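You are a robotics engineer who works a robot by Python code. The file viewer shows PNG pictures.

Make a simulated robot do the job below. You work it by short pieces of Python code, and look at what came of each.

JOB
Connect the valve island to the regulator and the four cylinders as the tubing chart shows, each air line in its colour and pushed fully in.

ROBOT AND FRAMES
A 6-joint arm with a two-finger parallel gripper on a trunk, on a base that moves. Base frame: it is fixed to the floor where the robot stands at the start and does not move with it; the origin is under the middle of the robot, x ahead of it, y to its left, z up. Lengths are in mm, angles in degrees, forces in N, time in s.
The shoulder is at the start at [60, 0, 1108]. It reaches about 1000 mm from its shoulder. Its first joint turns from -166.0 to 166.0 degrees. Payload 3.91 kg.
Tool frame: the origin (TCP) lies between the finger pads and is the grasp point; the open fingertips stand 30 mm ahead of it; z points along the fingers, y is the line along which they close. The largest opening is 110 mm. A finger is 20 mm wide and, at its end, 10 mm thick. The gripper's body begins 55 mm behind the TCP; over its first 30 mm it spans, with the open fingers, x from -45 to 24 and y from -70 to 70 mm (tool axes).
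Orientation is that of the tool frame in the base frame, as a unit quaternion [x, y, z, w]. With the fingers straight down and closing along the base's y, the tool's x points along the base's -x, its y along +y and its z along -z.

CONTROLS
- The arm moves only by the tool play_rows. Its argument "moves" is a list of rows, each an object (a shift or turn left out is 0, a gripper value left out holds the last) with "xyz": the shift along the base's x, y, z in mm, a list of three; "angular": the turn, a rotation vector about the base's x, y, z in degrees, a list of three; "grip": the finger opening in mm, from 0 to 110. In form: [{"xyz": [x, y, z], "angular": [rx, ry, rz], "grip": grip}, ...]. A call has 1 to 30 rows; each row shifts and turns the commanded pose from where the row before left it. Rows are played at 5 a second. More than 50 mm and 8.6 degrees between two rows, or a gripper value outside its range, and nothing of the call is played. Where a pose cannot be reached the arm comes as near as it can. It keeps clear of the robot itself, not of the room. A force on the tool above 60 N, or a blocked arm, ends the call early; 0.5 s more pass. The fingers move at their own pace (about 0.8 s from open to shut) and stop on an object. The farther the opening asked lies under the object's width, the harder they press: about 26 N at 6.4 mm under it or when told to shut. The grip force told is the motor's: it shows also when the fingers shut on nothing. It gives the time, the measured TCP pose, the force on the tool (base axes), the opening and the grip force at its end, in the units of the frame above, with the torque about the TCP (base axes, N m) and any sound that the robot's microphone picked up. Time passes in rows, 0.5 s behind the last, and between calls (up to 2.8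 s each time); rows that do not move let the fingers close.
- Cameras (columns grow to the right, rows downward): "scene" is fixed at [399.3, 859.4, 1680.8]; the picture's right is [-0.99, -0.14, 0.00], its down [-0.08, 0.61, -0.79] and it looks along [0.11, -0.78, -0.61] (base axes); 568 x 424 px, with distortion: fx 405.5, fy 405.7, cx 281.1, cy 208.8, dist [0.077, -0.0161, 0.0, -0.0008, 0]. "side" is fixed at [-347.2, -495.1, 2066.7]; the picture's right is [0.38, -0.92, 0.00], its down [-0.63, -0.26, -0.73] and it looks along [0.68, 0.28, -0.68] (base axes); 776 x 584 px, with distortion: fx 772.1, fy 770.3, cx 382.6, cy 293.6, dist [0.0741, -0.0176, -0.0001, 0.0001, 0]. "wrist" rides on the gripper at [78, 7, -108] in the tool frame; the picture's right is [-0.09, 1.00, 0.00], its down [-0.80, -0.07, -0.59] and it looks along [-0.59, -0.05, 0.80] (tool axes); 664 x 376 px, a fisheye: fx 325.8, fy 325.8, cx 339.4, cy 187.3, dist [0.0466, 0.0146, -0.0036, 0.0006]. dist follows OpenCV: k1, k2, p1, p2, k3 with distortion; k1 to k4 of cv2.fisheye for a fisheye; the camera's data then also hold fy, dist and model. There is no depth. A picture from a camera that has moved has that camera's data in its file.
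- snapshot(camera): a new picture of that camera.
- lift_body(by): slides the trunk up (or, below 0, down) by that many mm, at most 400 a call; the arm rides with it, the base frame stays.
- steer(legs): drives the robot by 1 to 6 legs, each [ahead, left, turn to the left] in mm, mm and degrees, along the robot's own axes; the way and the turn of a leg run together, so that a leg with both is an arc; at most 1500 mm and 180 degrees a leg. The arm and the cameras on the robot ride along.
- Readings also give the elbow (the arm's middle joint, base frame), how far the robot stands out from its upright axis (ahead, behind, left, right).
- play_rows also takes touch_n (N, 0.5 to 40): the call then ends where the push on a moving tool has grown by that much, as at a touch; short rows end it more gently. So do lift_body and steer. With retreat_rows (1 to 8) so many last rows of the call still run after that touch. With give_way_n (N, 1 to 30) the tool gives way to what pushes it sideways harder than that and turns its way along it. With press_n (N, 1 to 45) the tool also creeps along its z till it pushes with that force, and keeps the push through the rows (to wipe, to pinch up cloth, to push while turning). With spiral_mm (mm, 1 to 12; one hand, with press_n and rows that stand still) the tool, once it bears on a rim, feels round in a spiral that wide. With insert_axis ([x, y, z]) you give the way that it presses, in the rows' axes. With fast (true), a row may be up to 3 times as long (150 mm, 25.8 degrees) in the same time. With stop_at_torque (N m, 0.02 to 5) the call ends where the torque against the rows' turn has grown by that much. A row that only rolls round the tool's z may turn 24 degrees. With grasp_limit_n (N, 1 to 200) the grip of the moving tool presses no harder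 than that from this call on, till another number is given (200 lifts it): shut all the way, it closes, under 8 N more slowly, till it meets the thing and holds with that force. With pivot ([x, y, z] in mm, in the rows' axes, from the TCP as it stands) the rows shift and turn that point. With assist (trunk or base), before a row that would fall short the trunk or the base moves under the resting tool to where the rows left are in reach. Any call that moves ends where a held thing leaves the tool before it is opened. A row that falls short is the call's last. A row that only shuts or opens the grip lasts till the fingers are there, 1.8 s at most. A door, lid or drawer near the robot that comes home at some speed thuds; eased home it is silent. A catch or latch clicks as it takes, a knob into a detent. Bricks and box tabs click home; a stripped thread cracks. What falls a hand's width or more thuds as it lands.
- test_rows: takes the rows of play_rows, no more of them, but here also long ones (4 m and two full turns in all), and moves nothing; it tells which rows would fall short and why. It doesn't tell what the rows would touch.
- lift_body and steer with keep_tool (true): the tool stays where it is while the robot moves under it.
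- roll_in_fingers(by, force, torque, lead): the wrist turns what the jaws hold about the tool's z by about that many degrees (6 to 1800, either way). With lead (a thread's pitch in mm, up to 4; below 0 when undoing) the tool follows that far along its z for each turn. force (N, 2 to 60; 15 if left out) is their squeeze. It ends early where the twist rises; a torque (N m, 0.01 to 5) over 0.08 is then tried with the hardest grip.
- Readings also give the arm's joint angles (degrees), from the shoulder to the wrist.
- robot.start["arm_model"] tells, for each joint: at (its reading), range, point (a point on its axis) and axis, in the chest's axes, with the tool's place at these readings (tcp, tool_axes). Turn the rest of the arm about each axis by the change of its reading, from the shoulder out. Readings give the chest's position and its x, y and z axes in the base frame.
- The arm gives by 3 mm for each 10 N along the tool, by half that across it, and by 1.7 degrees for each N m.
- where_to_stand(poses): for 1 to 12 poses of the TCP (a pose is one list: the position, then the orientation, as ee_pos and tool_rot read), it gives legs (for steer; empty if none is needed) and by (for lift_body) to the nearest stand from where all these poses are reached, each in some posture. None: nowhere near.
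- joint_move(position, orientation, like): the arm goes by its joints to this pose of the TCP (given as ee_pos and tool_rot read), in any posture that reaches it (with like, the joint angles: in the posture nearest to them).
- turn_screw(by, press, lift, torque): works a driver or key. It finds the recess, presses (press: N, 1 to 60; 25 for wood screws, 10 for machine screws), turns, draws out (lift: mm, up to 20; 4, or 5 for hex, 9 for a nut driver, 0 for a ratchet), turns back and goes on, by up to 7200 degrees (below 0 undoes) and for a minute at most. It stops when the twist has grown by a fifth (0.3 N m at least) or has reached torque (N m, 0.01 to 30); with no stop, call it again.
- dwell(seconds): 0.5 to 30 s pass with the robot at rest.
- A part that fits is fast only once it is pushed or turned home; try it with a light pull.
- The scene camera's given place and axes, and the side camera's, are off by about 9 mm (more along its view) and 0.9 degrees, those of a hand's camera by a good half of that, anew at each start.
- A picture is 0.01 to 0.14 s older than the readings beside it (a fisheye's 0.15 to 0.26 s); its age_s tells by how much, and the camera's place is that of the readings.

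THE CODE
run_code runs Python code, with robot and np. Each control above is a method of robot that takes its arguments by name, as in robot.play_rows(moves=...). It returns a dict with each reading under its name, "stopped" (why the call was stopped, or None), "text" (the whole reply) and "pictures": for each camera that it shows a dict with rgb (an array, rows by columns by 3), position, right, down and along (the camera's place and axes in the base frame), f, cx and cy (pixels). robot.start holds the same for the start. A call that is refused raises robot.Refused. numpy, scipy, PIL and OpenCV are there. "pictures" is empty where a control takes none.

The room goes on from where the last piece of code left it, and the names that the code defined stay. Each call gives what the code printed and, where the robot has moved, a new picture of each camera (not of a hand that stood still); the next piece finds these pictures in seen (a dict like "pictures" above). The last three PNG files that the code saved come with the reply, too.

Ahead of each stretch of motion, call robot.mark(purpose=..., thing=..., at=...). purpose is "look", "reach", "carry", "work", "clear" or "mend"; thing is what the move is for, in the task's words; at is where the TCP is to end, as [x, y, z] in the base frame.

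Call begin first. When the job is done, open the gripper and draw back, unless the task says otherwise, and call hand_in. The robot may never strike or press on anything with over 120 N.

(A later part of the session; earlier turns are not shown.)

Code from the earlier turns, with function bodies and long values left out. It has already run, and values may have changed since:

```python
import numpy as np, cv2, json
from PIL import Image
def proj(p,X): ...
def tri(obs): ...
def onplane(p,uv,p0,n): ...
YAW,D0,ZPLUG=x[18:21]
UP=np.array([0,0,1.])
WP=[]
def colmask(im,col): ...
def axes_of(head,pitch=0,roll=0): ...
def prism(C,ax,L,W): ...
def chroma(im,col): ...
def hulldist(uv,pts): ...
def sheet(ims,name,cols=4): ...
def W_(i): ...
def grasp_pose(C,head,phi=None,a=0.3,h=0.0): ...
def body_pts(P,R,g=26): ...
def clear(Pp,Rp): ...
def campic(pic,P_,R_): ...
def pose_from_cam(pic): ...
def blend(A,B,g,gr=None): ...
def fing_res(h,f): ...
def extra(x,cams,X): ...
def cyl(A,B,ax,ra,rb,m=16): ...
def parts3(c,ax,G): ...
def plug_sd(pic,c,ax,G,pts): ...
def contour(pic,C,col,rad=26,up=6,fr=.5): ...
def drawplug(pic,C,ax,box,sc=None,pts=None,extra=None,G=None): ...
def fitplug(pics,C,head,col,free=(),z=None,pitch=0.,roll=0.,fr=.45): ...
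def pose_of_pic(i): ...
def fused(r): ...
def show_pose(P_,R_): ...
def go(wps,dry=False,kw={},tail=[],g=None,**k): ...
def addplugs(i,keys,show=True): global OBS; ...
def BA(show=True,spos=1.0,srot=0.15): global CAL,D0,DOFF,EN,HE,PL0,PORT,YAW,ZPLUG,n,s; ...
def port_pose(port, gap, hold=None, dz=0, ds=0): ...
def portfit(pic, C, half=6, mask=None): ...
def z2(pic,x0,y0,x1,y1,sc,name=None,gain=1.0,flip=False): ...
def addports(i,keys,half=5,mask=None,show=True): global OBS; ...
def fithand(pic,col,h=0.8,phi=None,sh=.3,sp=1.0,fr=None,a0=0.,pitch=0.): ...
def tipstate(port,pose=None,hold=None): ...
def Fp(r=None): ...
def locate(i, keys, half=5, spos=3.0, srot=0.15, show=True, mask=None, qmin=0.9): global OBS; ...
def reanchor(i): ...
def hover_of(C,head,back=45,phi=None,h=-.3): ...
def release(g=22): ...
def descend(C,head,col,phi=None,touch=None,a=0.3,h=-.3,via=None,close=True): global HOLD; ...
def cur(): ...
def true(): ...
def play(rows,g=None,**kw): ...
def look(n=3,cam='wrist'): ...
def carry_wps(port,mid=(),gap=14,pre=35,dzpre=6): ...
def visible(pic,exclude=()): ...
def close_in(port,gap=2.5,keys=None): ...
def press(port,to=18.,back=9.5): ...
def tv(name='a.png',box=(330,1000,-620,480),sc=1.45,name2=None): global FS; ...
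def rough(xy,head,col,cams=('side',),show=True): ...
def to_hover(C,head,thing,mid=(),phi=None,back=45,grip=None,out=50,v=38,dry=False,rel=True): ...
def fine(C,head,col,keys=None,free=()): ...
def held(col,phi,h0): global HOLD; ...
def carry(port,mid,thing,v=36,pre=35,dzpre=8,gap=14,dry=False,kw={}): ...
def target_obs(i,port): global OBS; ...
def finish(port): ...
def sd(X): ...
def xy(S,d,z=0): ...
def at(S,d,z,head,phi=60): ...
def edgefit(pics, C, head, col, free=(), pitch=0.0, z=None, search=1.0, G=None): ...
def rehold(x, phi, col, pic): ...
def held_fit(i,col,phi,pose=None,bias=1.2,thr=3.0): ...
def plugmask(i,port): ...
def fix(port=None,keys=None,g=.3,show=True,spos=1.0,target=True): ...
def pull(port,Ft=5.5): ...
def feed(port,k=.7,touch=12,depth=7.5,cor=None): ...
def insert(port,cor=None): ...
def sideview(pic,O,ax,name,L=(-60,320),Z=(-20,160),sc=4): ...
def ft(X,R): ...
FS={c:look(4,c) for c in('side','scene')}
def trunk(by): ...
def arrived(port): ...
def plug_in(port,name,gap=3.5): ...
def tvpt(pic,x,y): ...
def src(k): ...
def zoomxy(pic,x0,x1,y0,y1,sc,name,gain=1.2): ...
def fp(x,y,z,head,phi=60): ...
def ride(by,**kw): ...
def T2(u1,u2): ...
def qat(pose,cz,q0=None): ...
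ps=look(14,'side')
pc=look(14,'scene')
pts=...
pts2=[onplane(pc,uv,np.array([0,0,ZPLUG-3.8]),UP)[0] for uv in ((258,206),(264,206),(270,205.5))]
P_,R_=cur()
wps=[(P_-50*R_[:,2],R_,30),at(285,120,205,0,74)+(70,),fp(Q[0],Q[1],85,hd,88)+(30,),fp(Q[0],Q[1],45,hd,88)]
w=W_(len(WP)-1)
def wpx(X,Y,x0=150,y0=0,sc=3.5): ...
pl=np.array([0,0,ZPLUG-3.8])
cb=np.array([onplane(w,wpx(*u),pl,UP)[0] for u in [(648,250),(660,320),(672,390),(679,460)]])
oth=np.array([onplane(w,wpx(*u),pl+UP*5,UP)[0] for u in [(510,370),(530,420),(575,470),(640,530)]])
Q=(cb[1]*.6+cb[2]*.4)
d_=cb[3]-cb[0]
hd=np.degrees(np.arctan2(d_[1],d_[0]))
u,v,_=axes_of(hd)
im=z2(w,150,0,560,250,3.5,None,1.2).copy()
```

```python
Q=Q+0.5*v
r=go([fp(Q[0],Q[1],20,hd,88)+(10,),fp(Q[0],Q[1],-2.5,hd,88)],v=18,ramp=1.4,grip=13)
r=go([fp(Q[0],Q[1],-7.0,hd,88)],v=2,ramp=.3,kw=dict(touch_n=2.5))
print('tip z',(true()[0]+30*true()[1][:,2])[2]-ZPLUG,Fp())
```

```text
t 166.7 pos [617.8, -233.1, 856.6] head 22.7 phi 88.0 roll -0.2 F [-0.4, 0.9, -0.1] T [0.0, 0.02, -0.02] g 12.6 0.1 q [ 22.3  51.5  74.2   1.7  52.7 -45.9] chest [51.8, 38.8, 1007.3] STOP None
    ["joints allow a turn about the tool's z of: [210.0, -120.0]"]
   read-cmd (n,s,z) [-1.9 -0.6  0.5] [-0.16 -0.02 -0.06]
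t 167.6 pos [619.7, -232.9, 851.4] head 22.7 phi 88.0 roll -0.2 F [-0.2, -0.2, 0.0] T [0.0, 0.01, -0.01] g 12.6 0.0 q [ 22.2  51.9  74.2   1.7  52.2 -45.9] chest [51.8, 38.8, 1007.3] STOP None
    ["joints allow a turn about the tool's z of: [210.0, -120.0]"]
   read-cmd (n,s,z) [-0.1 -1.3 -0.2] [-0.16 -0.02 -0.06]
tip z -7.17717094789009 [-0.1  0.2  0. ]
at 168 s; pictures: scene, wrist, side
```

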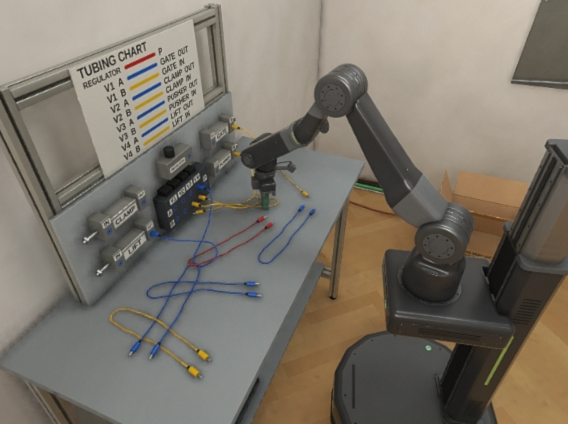

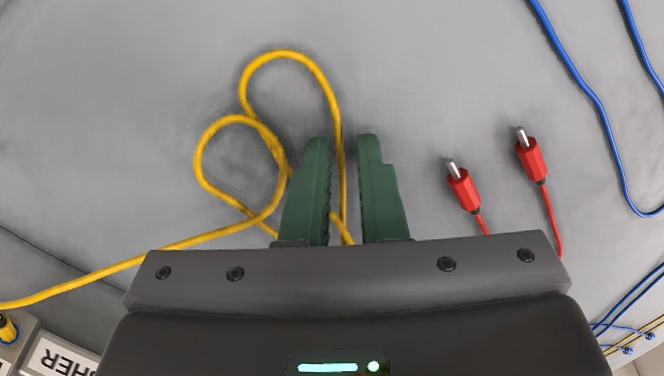

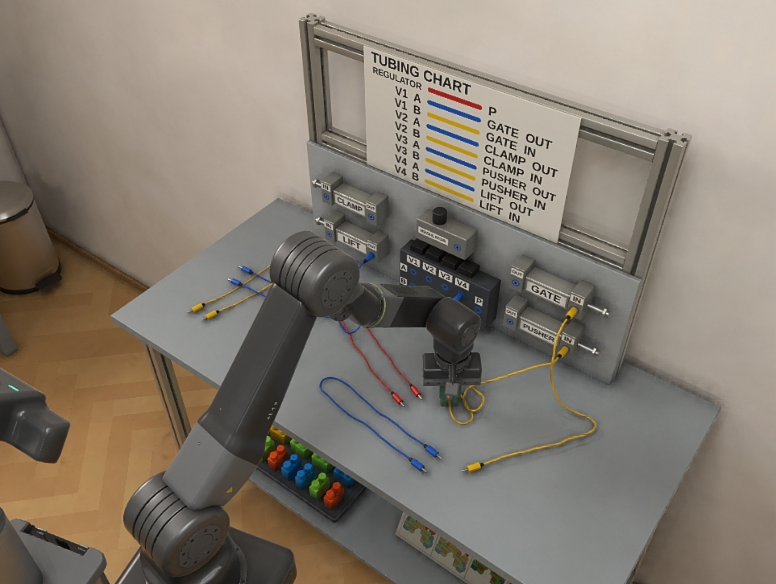

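```python
r=go([fp(Q[0],Q[1],-10,hd,88)],v=1,ramp=.3,kw=dict(touch_n=2.0))
print('tip z',(true()[0]+30*true()[1][:,2])[2]-ZPLUG,Fp())
if Fp()[2]<5:
    r=play([{'grip':1.5}])
    w=look(); z2(w,230,30,460,250,4,'a.png',1.2);
```

```text
t 168.8 pos [617.4, -233.2, 850.4] head 22.7 phi 88.0 roll -0.2 F [0.7, -0.7, 1.9] T [-0.02, 0.01, 0.02] g 12.4 0.1 q [ 22.3  52.1  74.3   1.7  52.  -45.9] chest [51.7, 38.7, 1007.3] STOP stopped in row 4: the force on the tool changed by as much as was asked; the commanded pose now lies on the row's line, as far along as the tool got
    ["joints allow a turn about the tool's z of: [210.0, -120.0]", "stopped in row 4: the force on the tool changed by as much as was asked; the commanded pose now lies on the row's line, as far along as the tool got"]
   read-cmd (n,s,z) [-2.2 -0.2 -0. ] [-0.15 -0.02 -0.06]
tip z -8.221438409843245 [0.9 0.5 1.9]
t 169.9 pos [619.3, -233.4, 849.6] head 22.7 phi 88.0 roll -0.2 F [-0.3, 0.1, 0.2] T [0.02, -0.02, 0.0] g 2.7 25.8 q [ 22.3  52.1  74.3   1.7  52.1 -45.9] chest [51.7, 38.8, 1007.3] STOP None
    ['mean force: [0.04, -0.32, 0.41]', "joints allow a turn about the tool's z of: [210.0, -120.0]"]
   read-cmd (n,s,z) [-0.3 -0.5 -0.8] [-0.15 -0.02 -0.06]
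pic 49
at 170 s; pictures: scene, wrist, side, a.png
```

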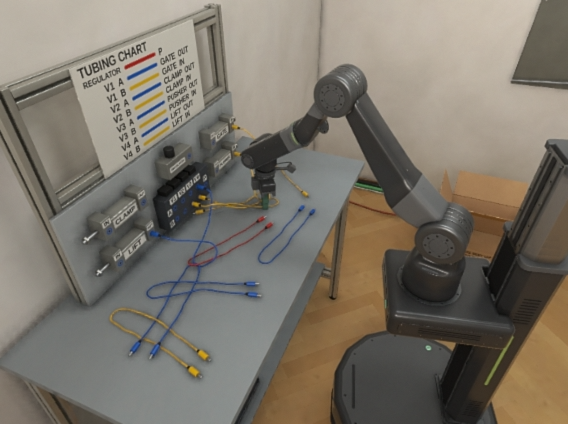

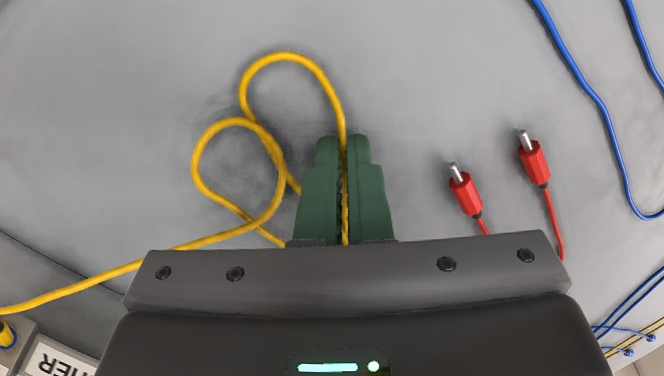

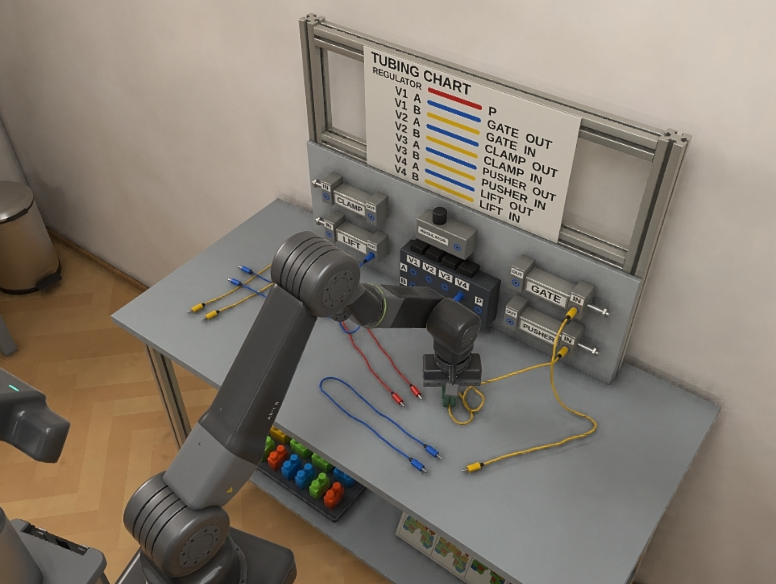

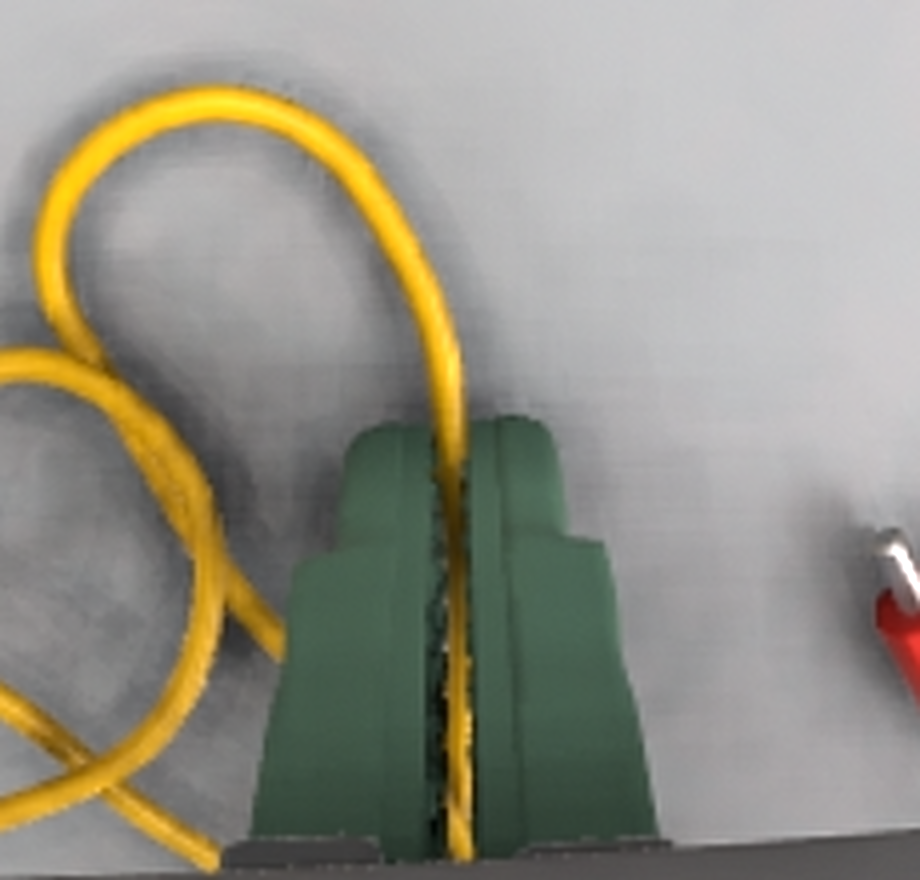

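```python
wps=[fp(606,-215,35,22,88)+(30,),fp(595,-160,140,18,88)+(60,),fp(625,-105,270,10,88)]
go(wps,dry=True,v=24)
robot.mark(purpose='mend',thing='yellow air line end, drawn out from under the valve island',at=wps[-1][0].round().tolist())
r=go(wps,v=24,kw=dict(touch_n=5))
w=look()
ps=look(6,'side'); z2(ps,370,260,540,440,6,'b.png',1.3);
pc=look(6,'scene'); z2(pc,170,110,300,250,8,'c.png',1.3);
```

```text
15 rows; q min [  9.  29.  65.   1.  52. -46.   0.] max [ 22.  52.  79.   2.  84. -19.   0.] end [  9.  29.  65.   1.  84. -19.   0.] dq [1. 3. 3. 0. 3. 2. 0.] clear of face plane 133, lowest -2.7 over table
t 183.3 pos [622.6, -104.7, 1129.2] head 10.1 phi 87.8 roll 0.2 F [1.1, -1.0, -1.2] T [-0.03, -0.02, -0.01] g 2.7 26.2 q [  9.   29.   64.8   0.8  84.1 -19.1] chest [50.5, 39.4, 1008.7] STOP None
    ["joints allow a turn about the tool's z of: [190.0, -150.0]"]
   read-cmd (n,s,z) [-1.4 -0.1  0.6] [ 0.18 -0.17  0.1 ]
pic 50
at 183 s; pictures: scene, wrist, side, b.png, c.png
```

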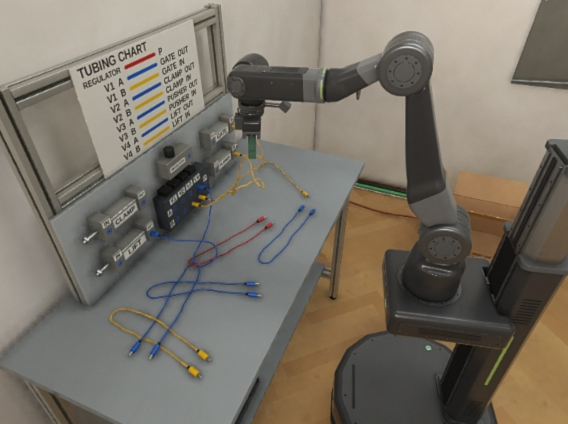

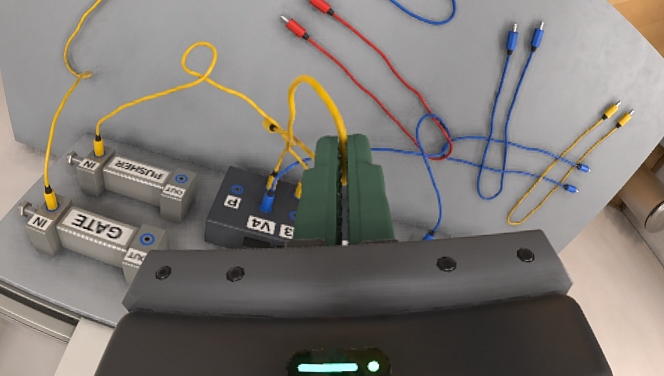

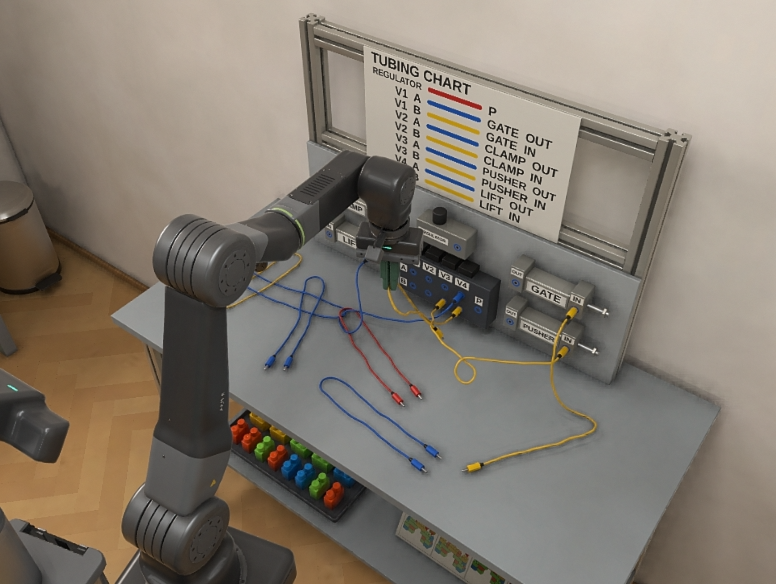

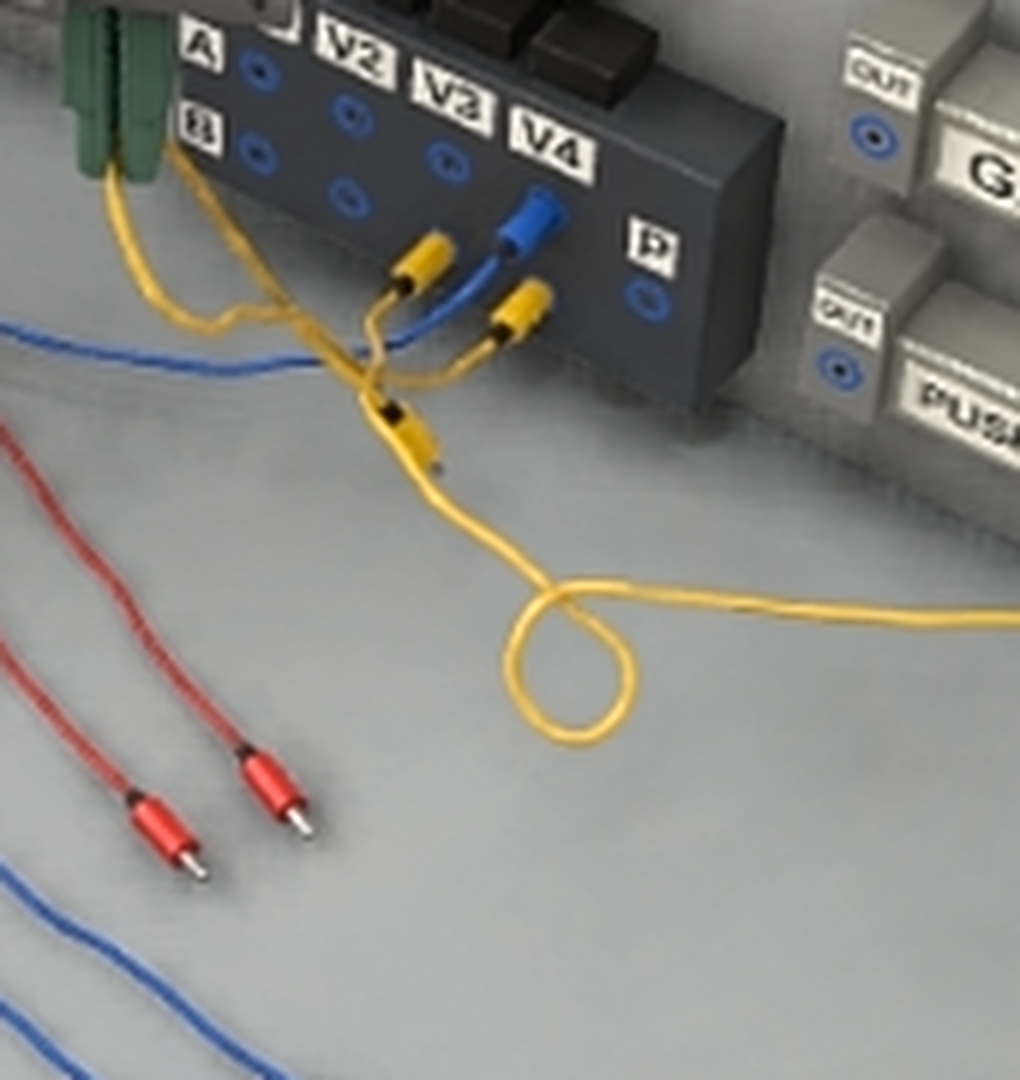

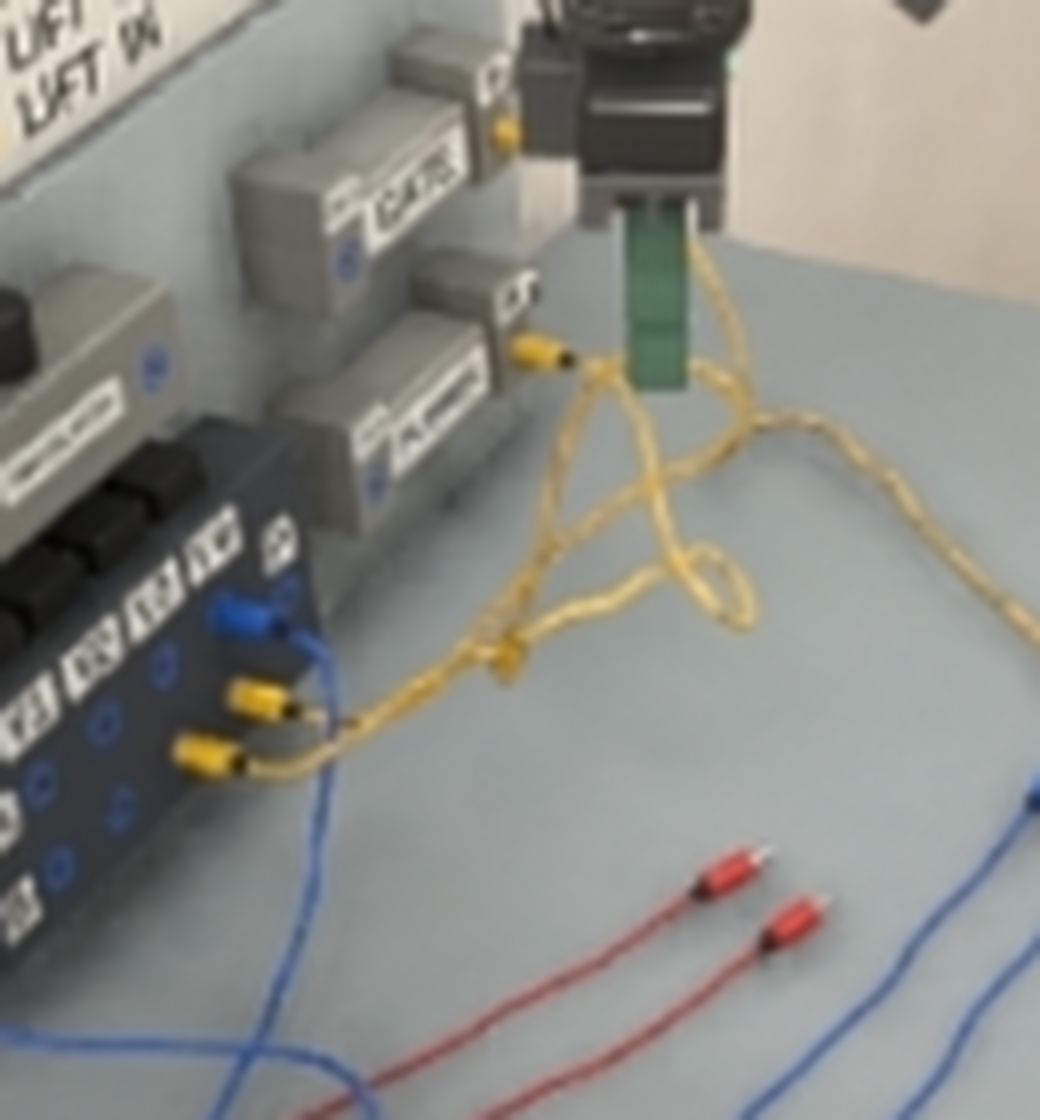

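```python
ps=look(14,'side'); pc=look(14,'scene'); w=look(8)
z2(ps,395,285,470,360,14,'b.png',1.25)
z2(w,240,60,350,200,8,'a.png',1.2)
X,e=tri([(ps,(370+410/6-.4,260+437/6-.4)),(pc,(170+508/8-.44,110+657/8-.44)),(w,(270,125))]); print(X.round(),sd(X),X[2]-ZPLUG,e)
```

```text
pic 51
[ 710. -176.  919.] [148. 120.] 89.94403095446194 [array([-0.2,  0.2]), array([0.1, 0. ]), array([-0.3,  0.7])]
at 183 s; pictures: b.png, a.png
```

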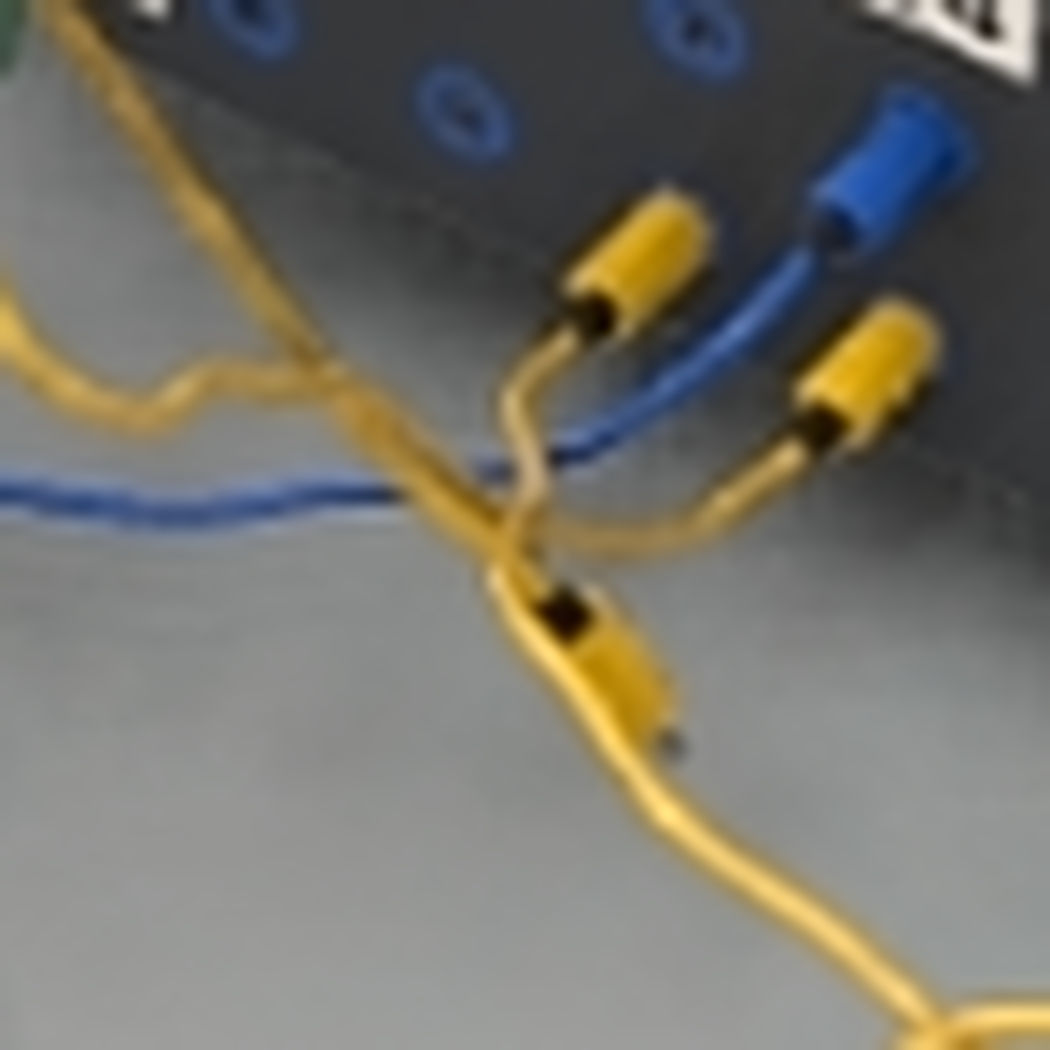

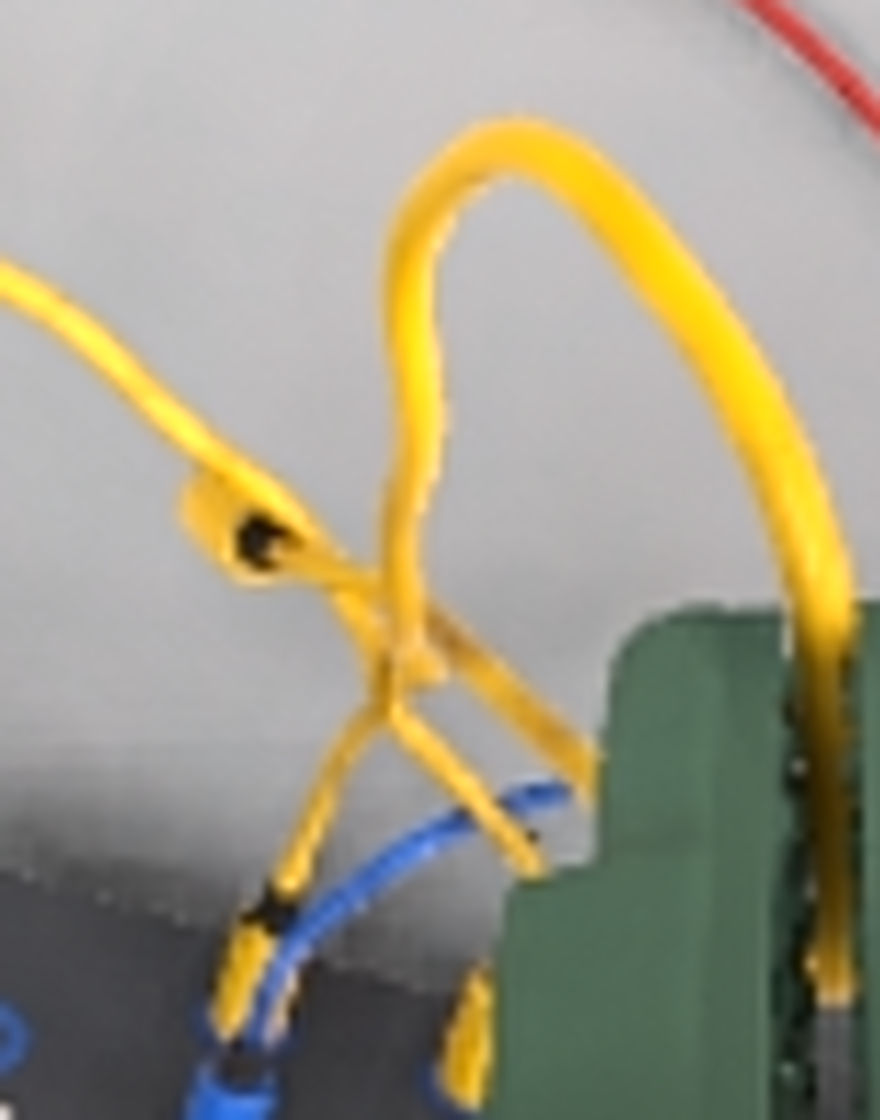

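```python
wps=[fp(622,-5,262,68,88)]
go(wps,dry=True,v=20)
r=go(wps,v=20,kw=dict(touch_n=4))
w=look()
ps=look(6,'side'); z2(ps,320,250,500,430,6,'b.png',1.3);
pc=look(6,'scene'); z2(pc,170,130,300,270,8,'c.png',1.3);
```

```text
10 rows; q min [ -1.  27.  65.   1.  83. -67.   0.] max [  9.  29.  68.   2.  84. -19.   0.] end [ -1.  27.  68.   2.  83. -67.   0.] dq [1. 0. 1. 0. 0. 6. 0.] clear of face plane 166, lowest 267.7 over table
t 187.8 pos [620.8, -6.3, 1118.8] head 67.8 phi 87.8 roll -0.6 F [0.4, 0.7, -1.5] T [-0.01, 0.01, 0.01] g 2.7 26.3 q [ -1.4  27.2  68.8   1.7  82.7 -66.6] chest [50.4, 39.7, 1008.7] STOP None
    ["joints allow a turn about the tool's z of: [240.0, -100.0]"]
   read-cmd (n,s,z) [-0.7  0.5 -1.8] [-0.13 -0.57 -0.19]
pic 52
at 192 s; pictures: scene, wrist, side, b.png, c.png
```

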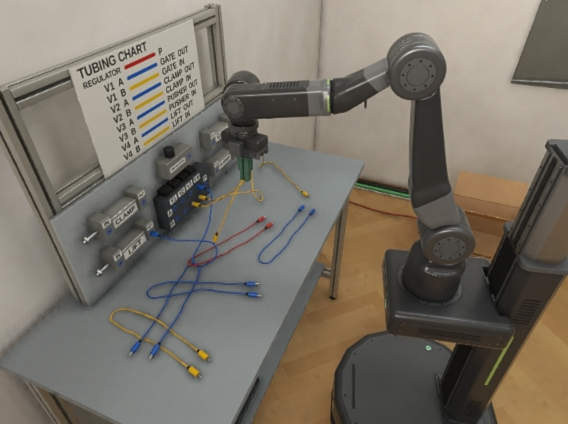

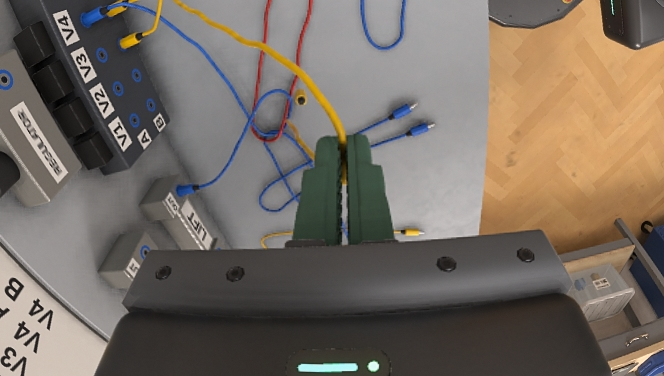

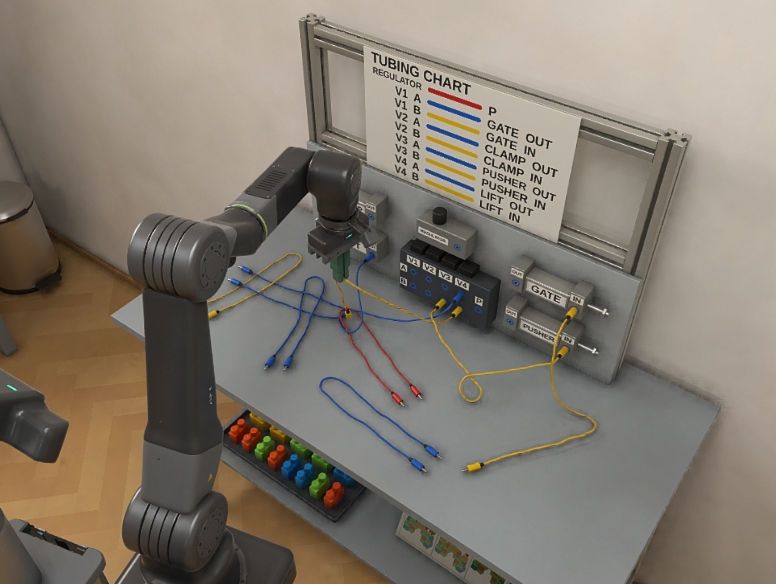

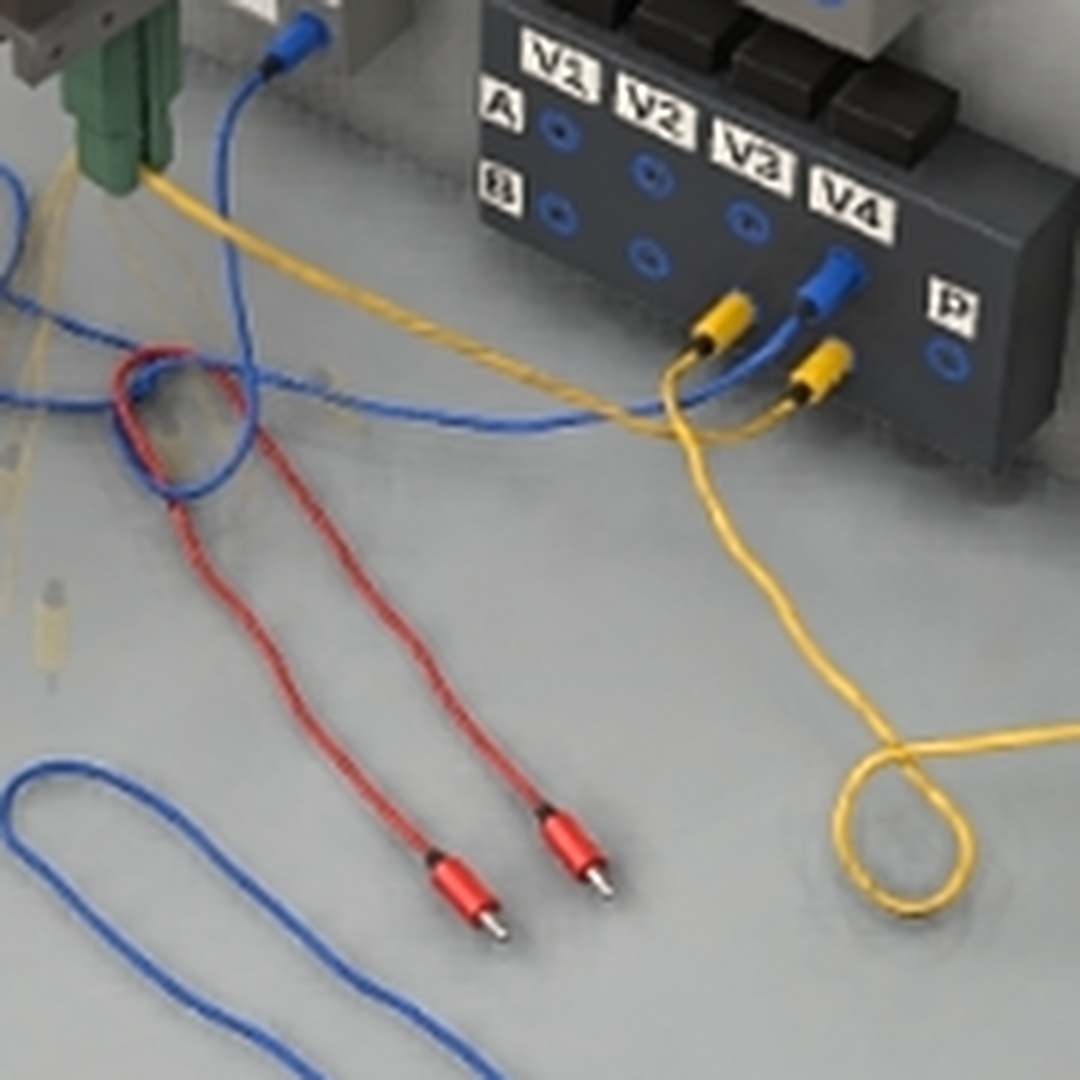

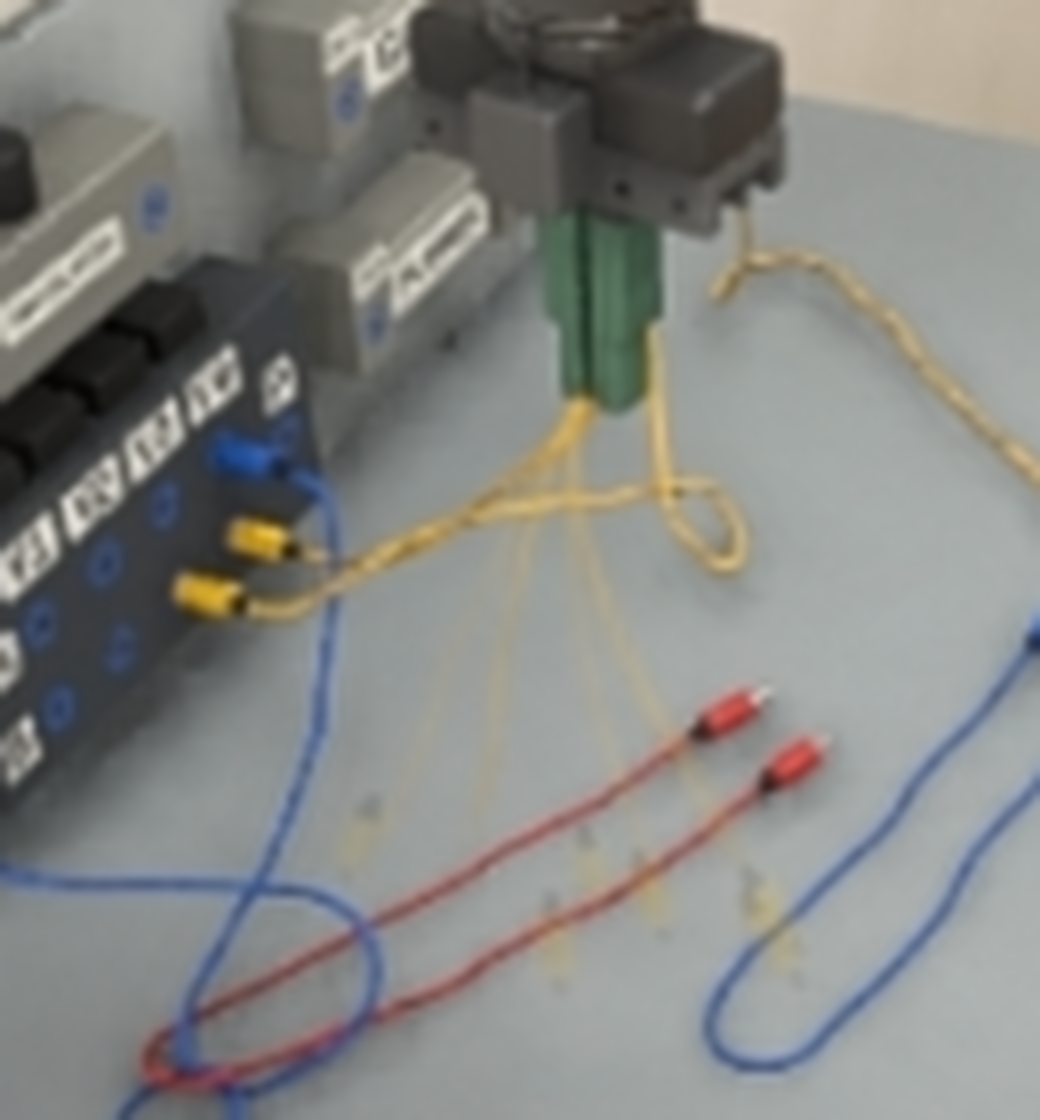

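```python
def plugnow():
    a=look(1,'side'); b=look(1,'scene'); return a,b
ims=[]
for k in range(4):
    a,b=plugnow(); ims.append(z2(a,290,260,400,400,3,None,1.2))
sheet(ims,'a.png',4)
```

```text
at 195 s; pictures: a.png
```

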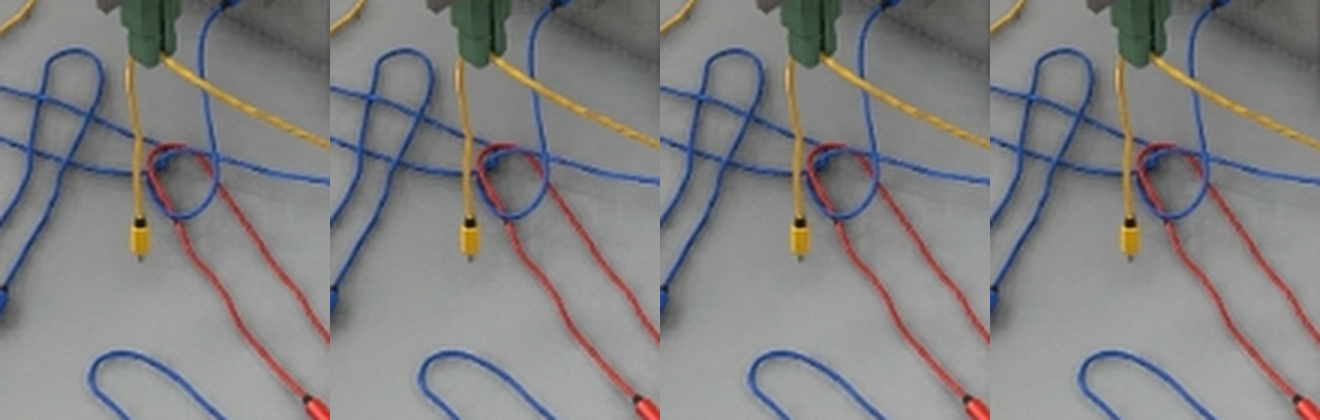

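```python
tv('a.png',(450,980,-350,420),1.6,'b.png')
ps=FS['side']; pc=FS['scene']
def blob(pic,uv,col,h=14):
    x0,y0=int(uv[0])-h,int(uv[1])-h; im=pic['f32'][y0:y0+2*h,x0:x0+2*h]; m=np.clip(colmask(im,col),0,None); m=cv2.GaussianBlur(m.astype(np.float32),(0,0),1.5)
    m=np.clip(m-.6*m.max(),0,None); V,U=np.mgrid[:2*h,:2*h]; return np.array([x0+(U*m).sum()/m.sum(),y0+(V*m).sum()/m.sum()])
u1=blob(ps,(336.5,340),'Y'); 
g=onplane(ps,u1,np.array([0,0,ZPLUG+50]),UP)[0]; u2=blob(pc,proj(pc,g)[0],'Y',12); X,e=tri([(ps,u1),(pc,u2)]); print(X.round(),X[2]-ZPLUG,e)
```

```text
[646.  25. 884.] 55.034306970625266 [array([ 0.1, -0.1]), array([0.1, 0.1])]
at 195 s; pictures: a.png, b.png
```

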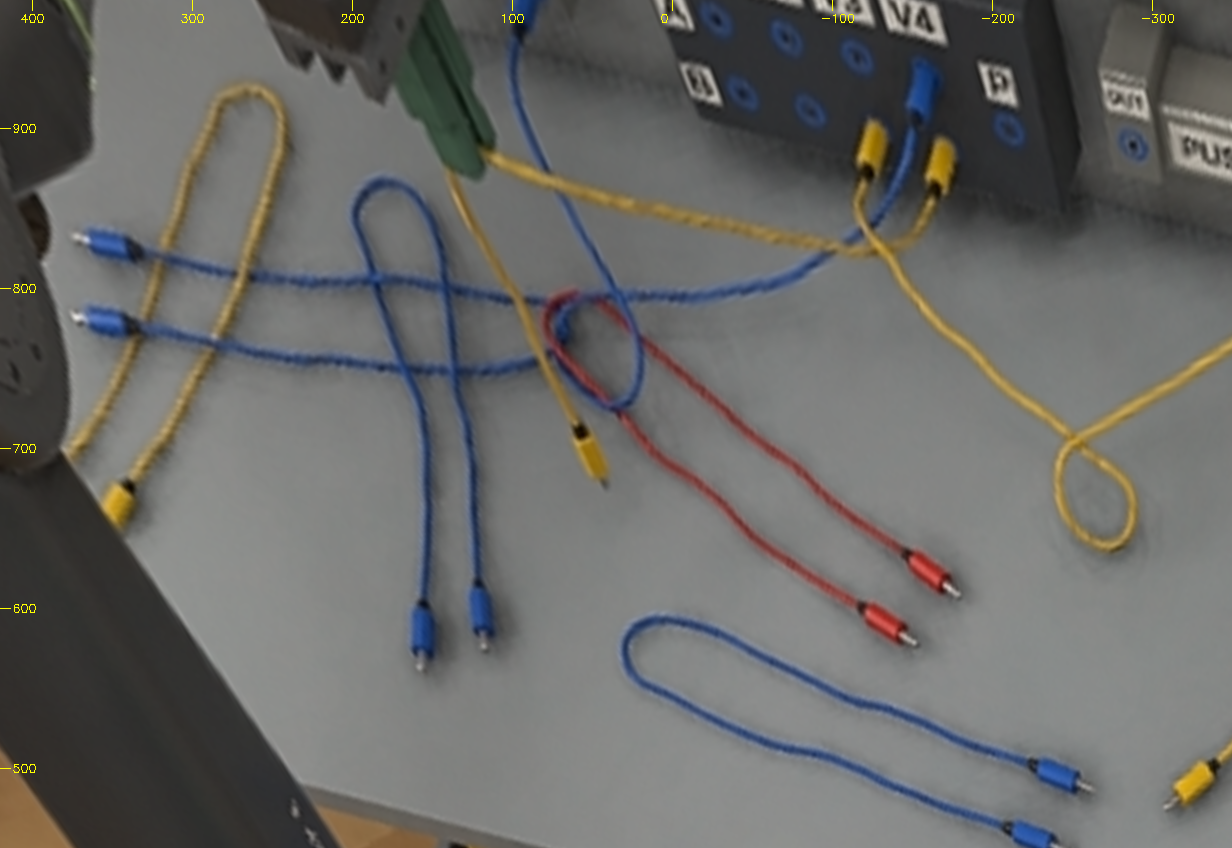

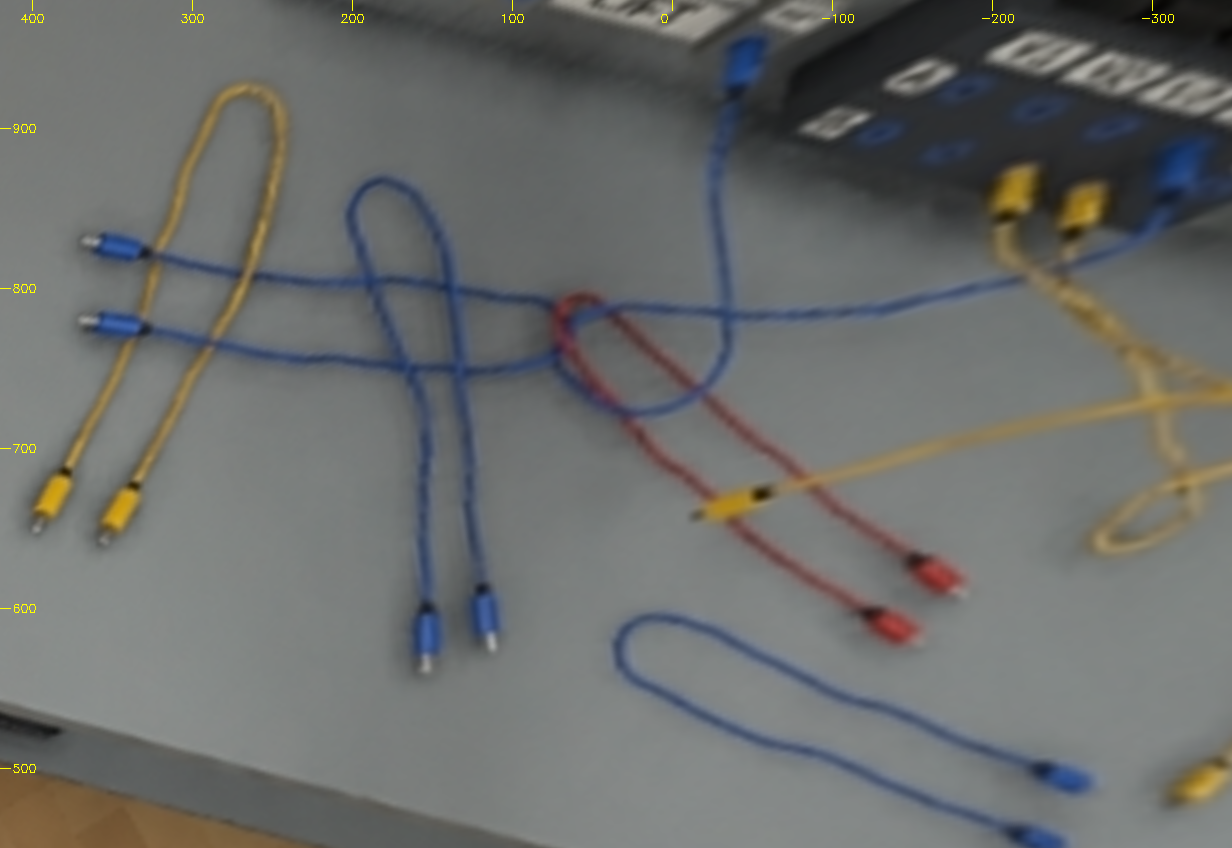

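```python
T=np.array([682,72.]); dv=-axes_of(58)[0][:2]
lay=[fp(*(T+r_*dv),z_,h_,88)+(rad,) for r_,z_,h_,rad in [(38,232,64,15),(70,200,60,25),(130,174,58,40),(190,120,58,40)]]+[fp(*(T+232*dv),30,58,88)]
go(lay,dry=True,v=24)
robot.mark(purpose='mend',thing='yellow air line end, laid where it can be gripped',at=lay[-1][0].round().tolist())
r=go(lay,v=24,tail=[{}])
tv('a.png',(450,980,-350,420),1.6,'b.png')
```

```text
17 rows; q min [ -5.  27.  66.   2.  48. -73.   0.] max [ 13.  40.  92.   3.  83. -57.   0.] end [ 13.  40.  92.   3.  48. -73.   0.] dq [2. 2. 3. 0. 3. 3. 0.] clear of face plane 152, lowest 35.7 over table
t 198.7 pos [559.0, -125.2, 889.1] head 58.2 phi 88.1 roll -0.0 F [-0.2, 0.2, -0.3] T [-0.01, 0.0, 0.02] g 2.7 26.1 q [ 13.3  39.6  91.6   2.5  48.1 -73.2] chest [50.4, 39.3, 1008.7] STOP None
    ["joints allow a turn about the tool's z of: [240.0, -100.0]"]
   read-cmd (n,s,z) [ 0.4 -0.5  0.5] [-0.06 -0.    0.15]
at 199 s; pictures: scene, wrist, side, a.png, b.png
```

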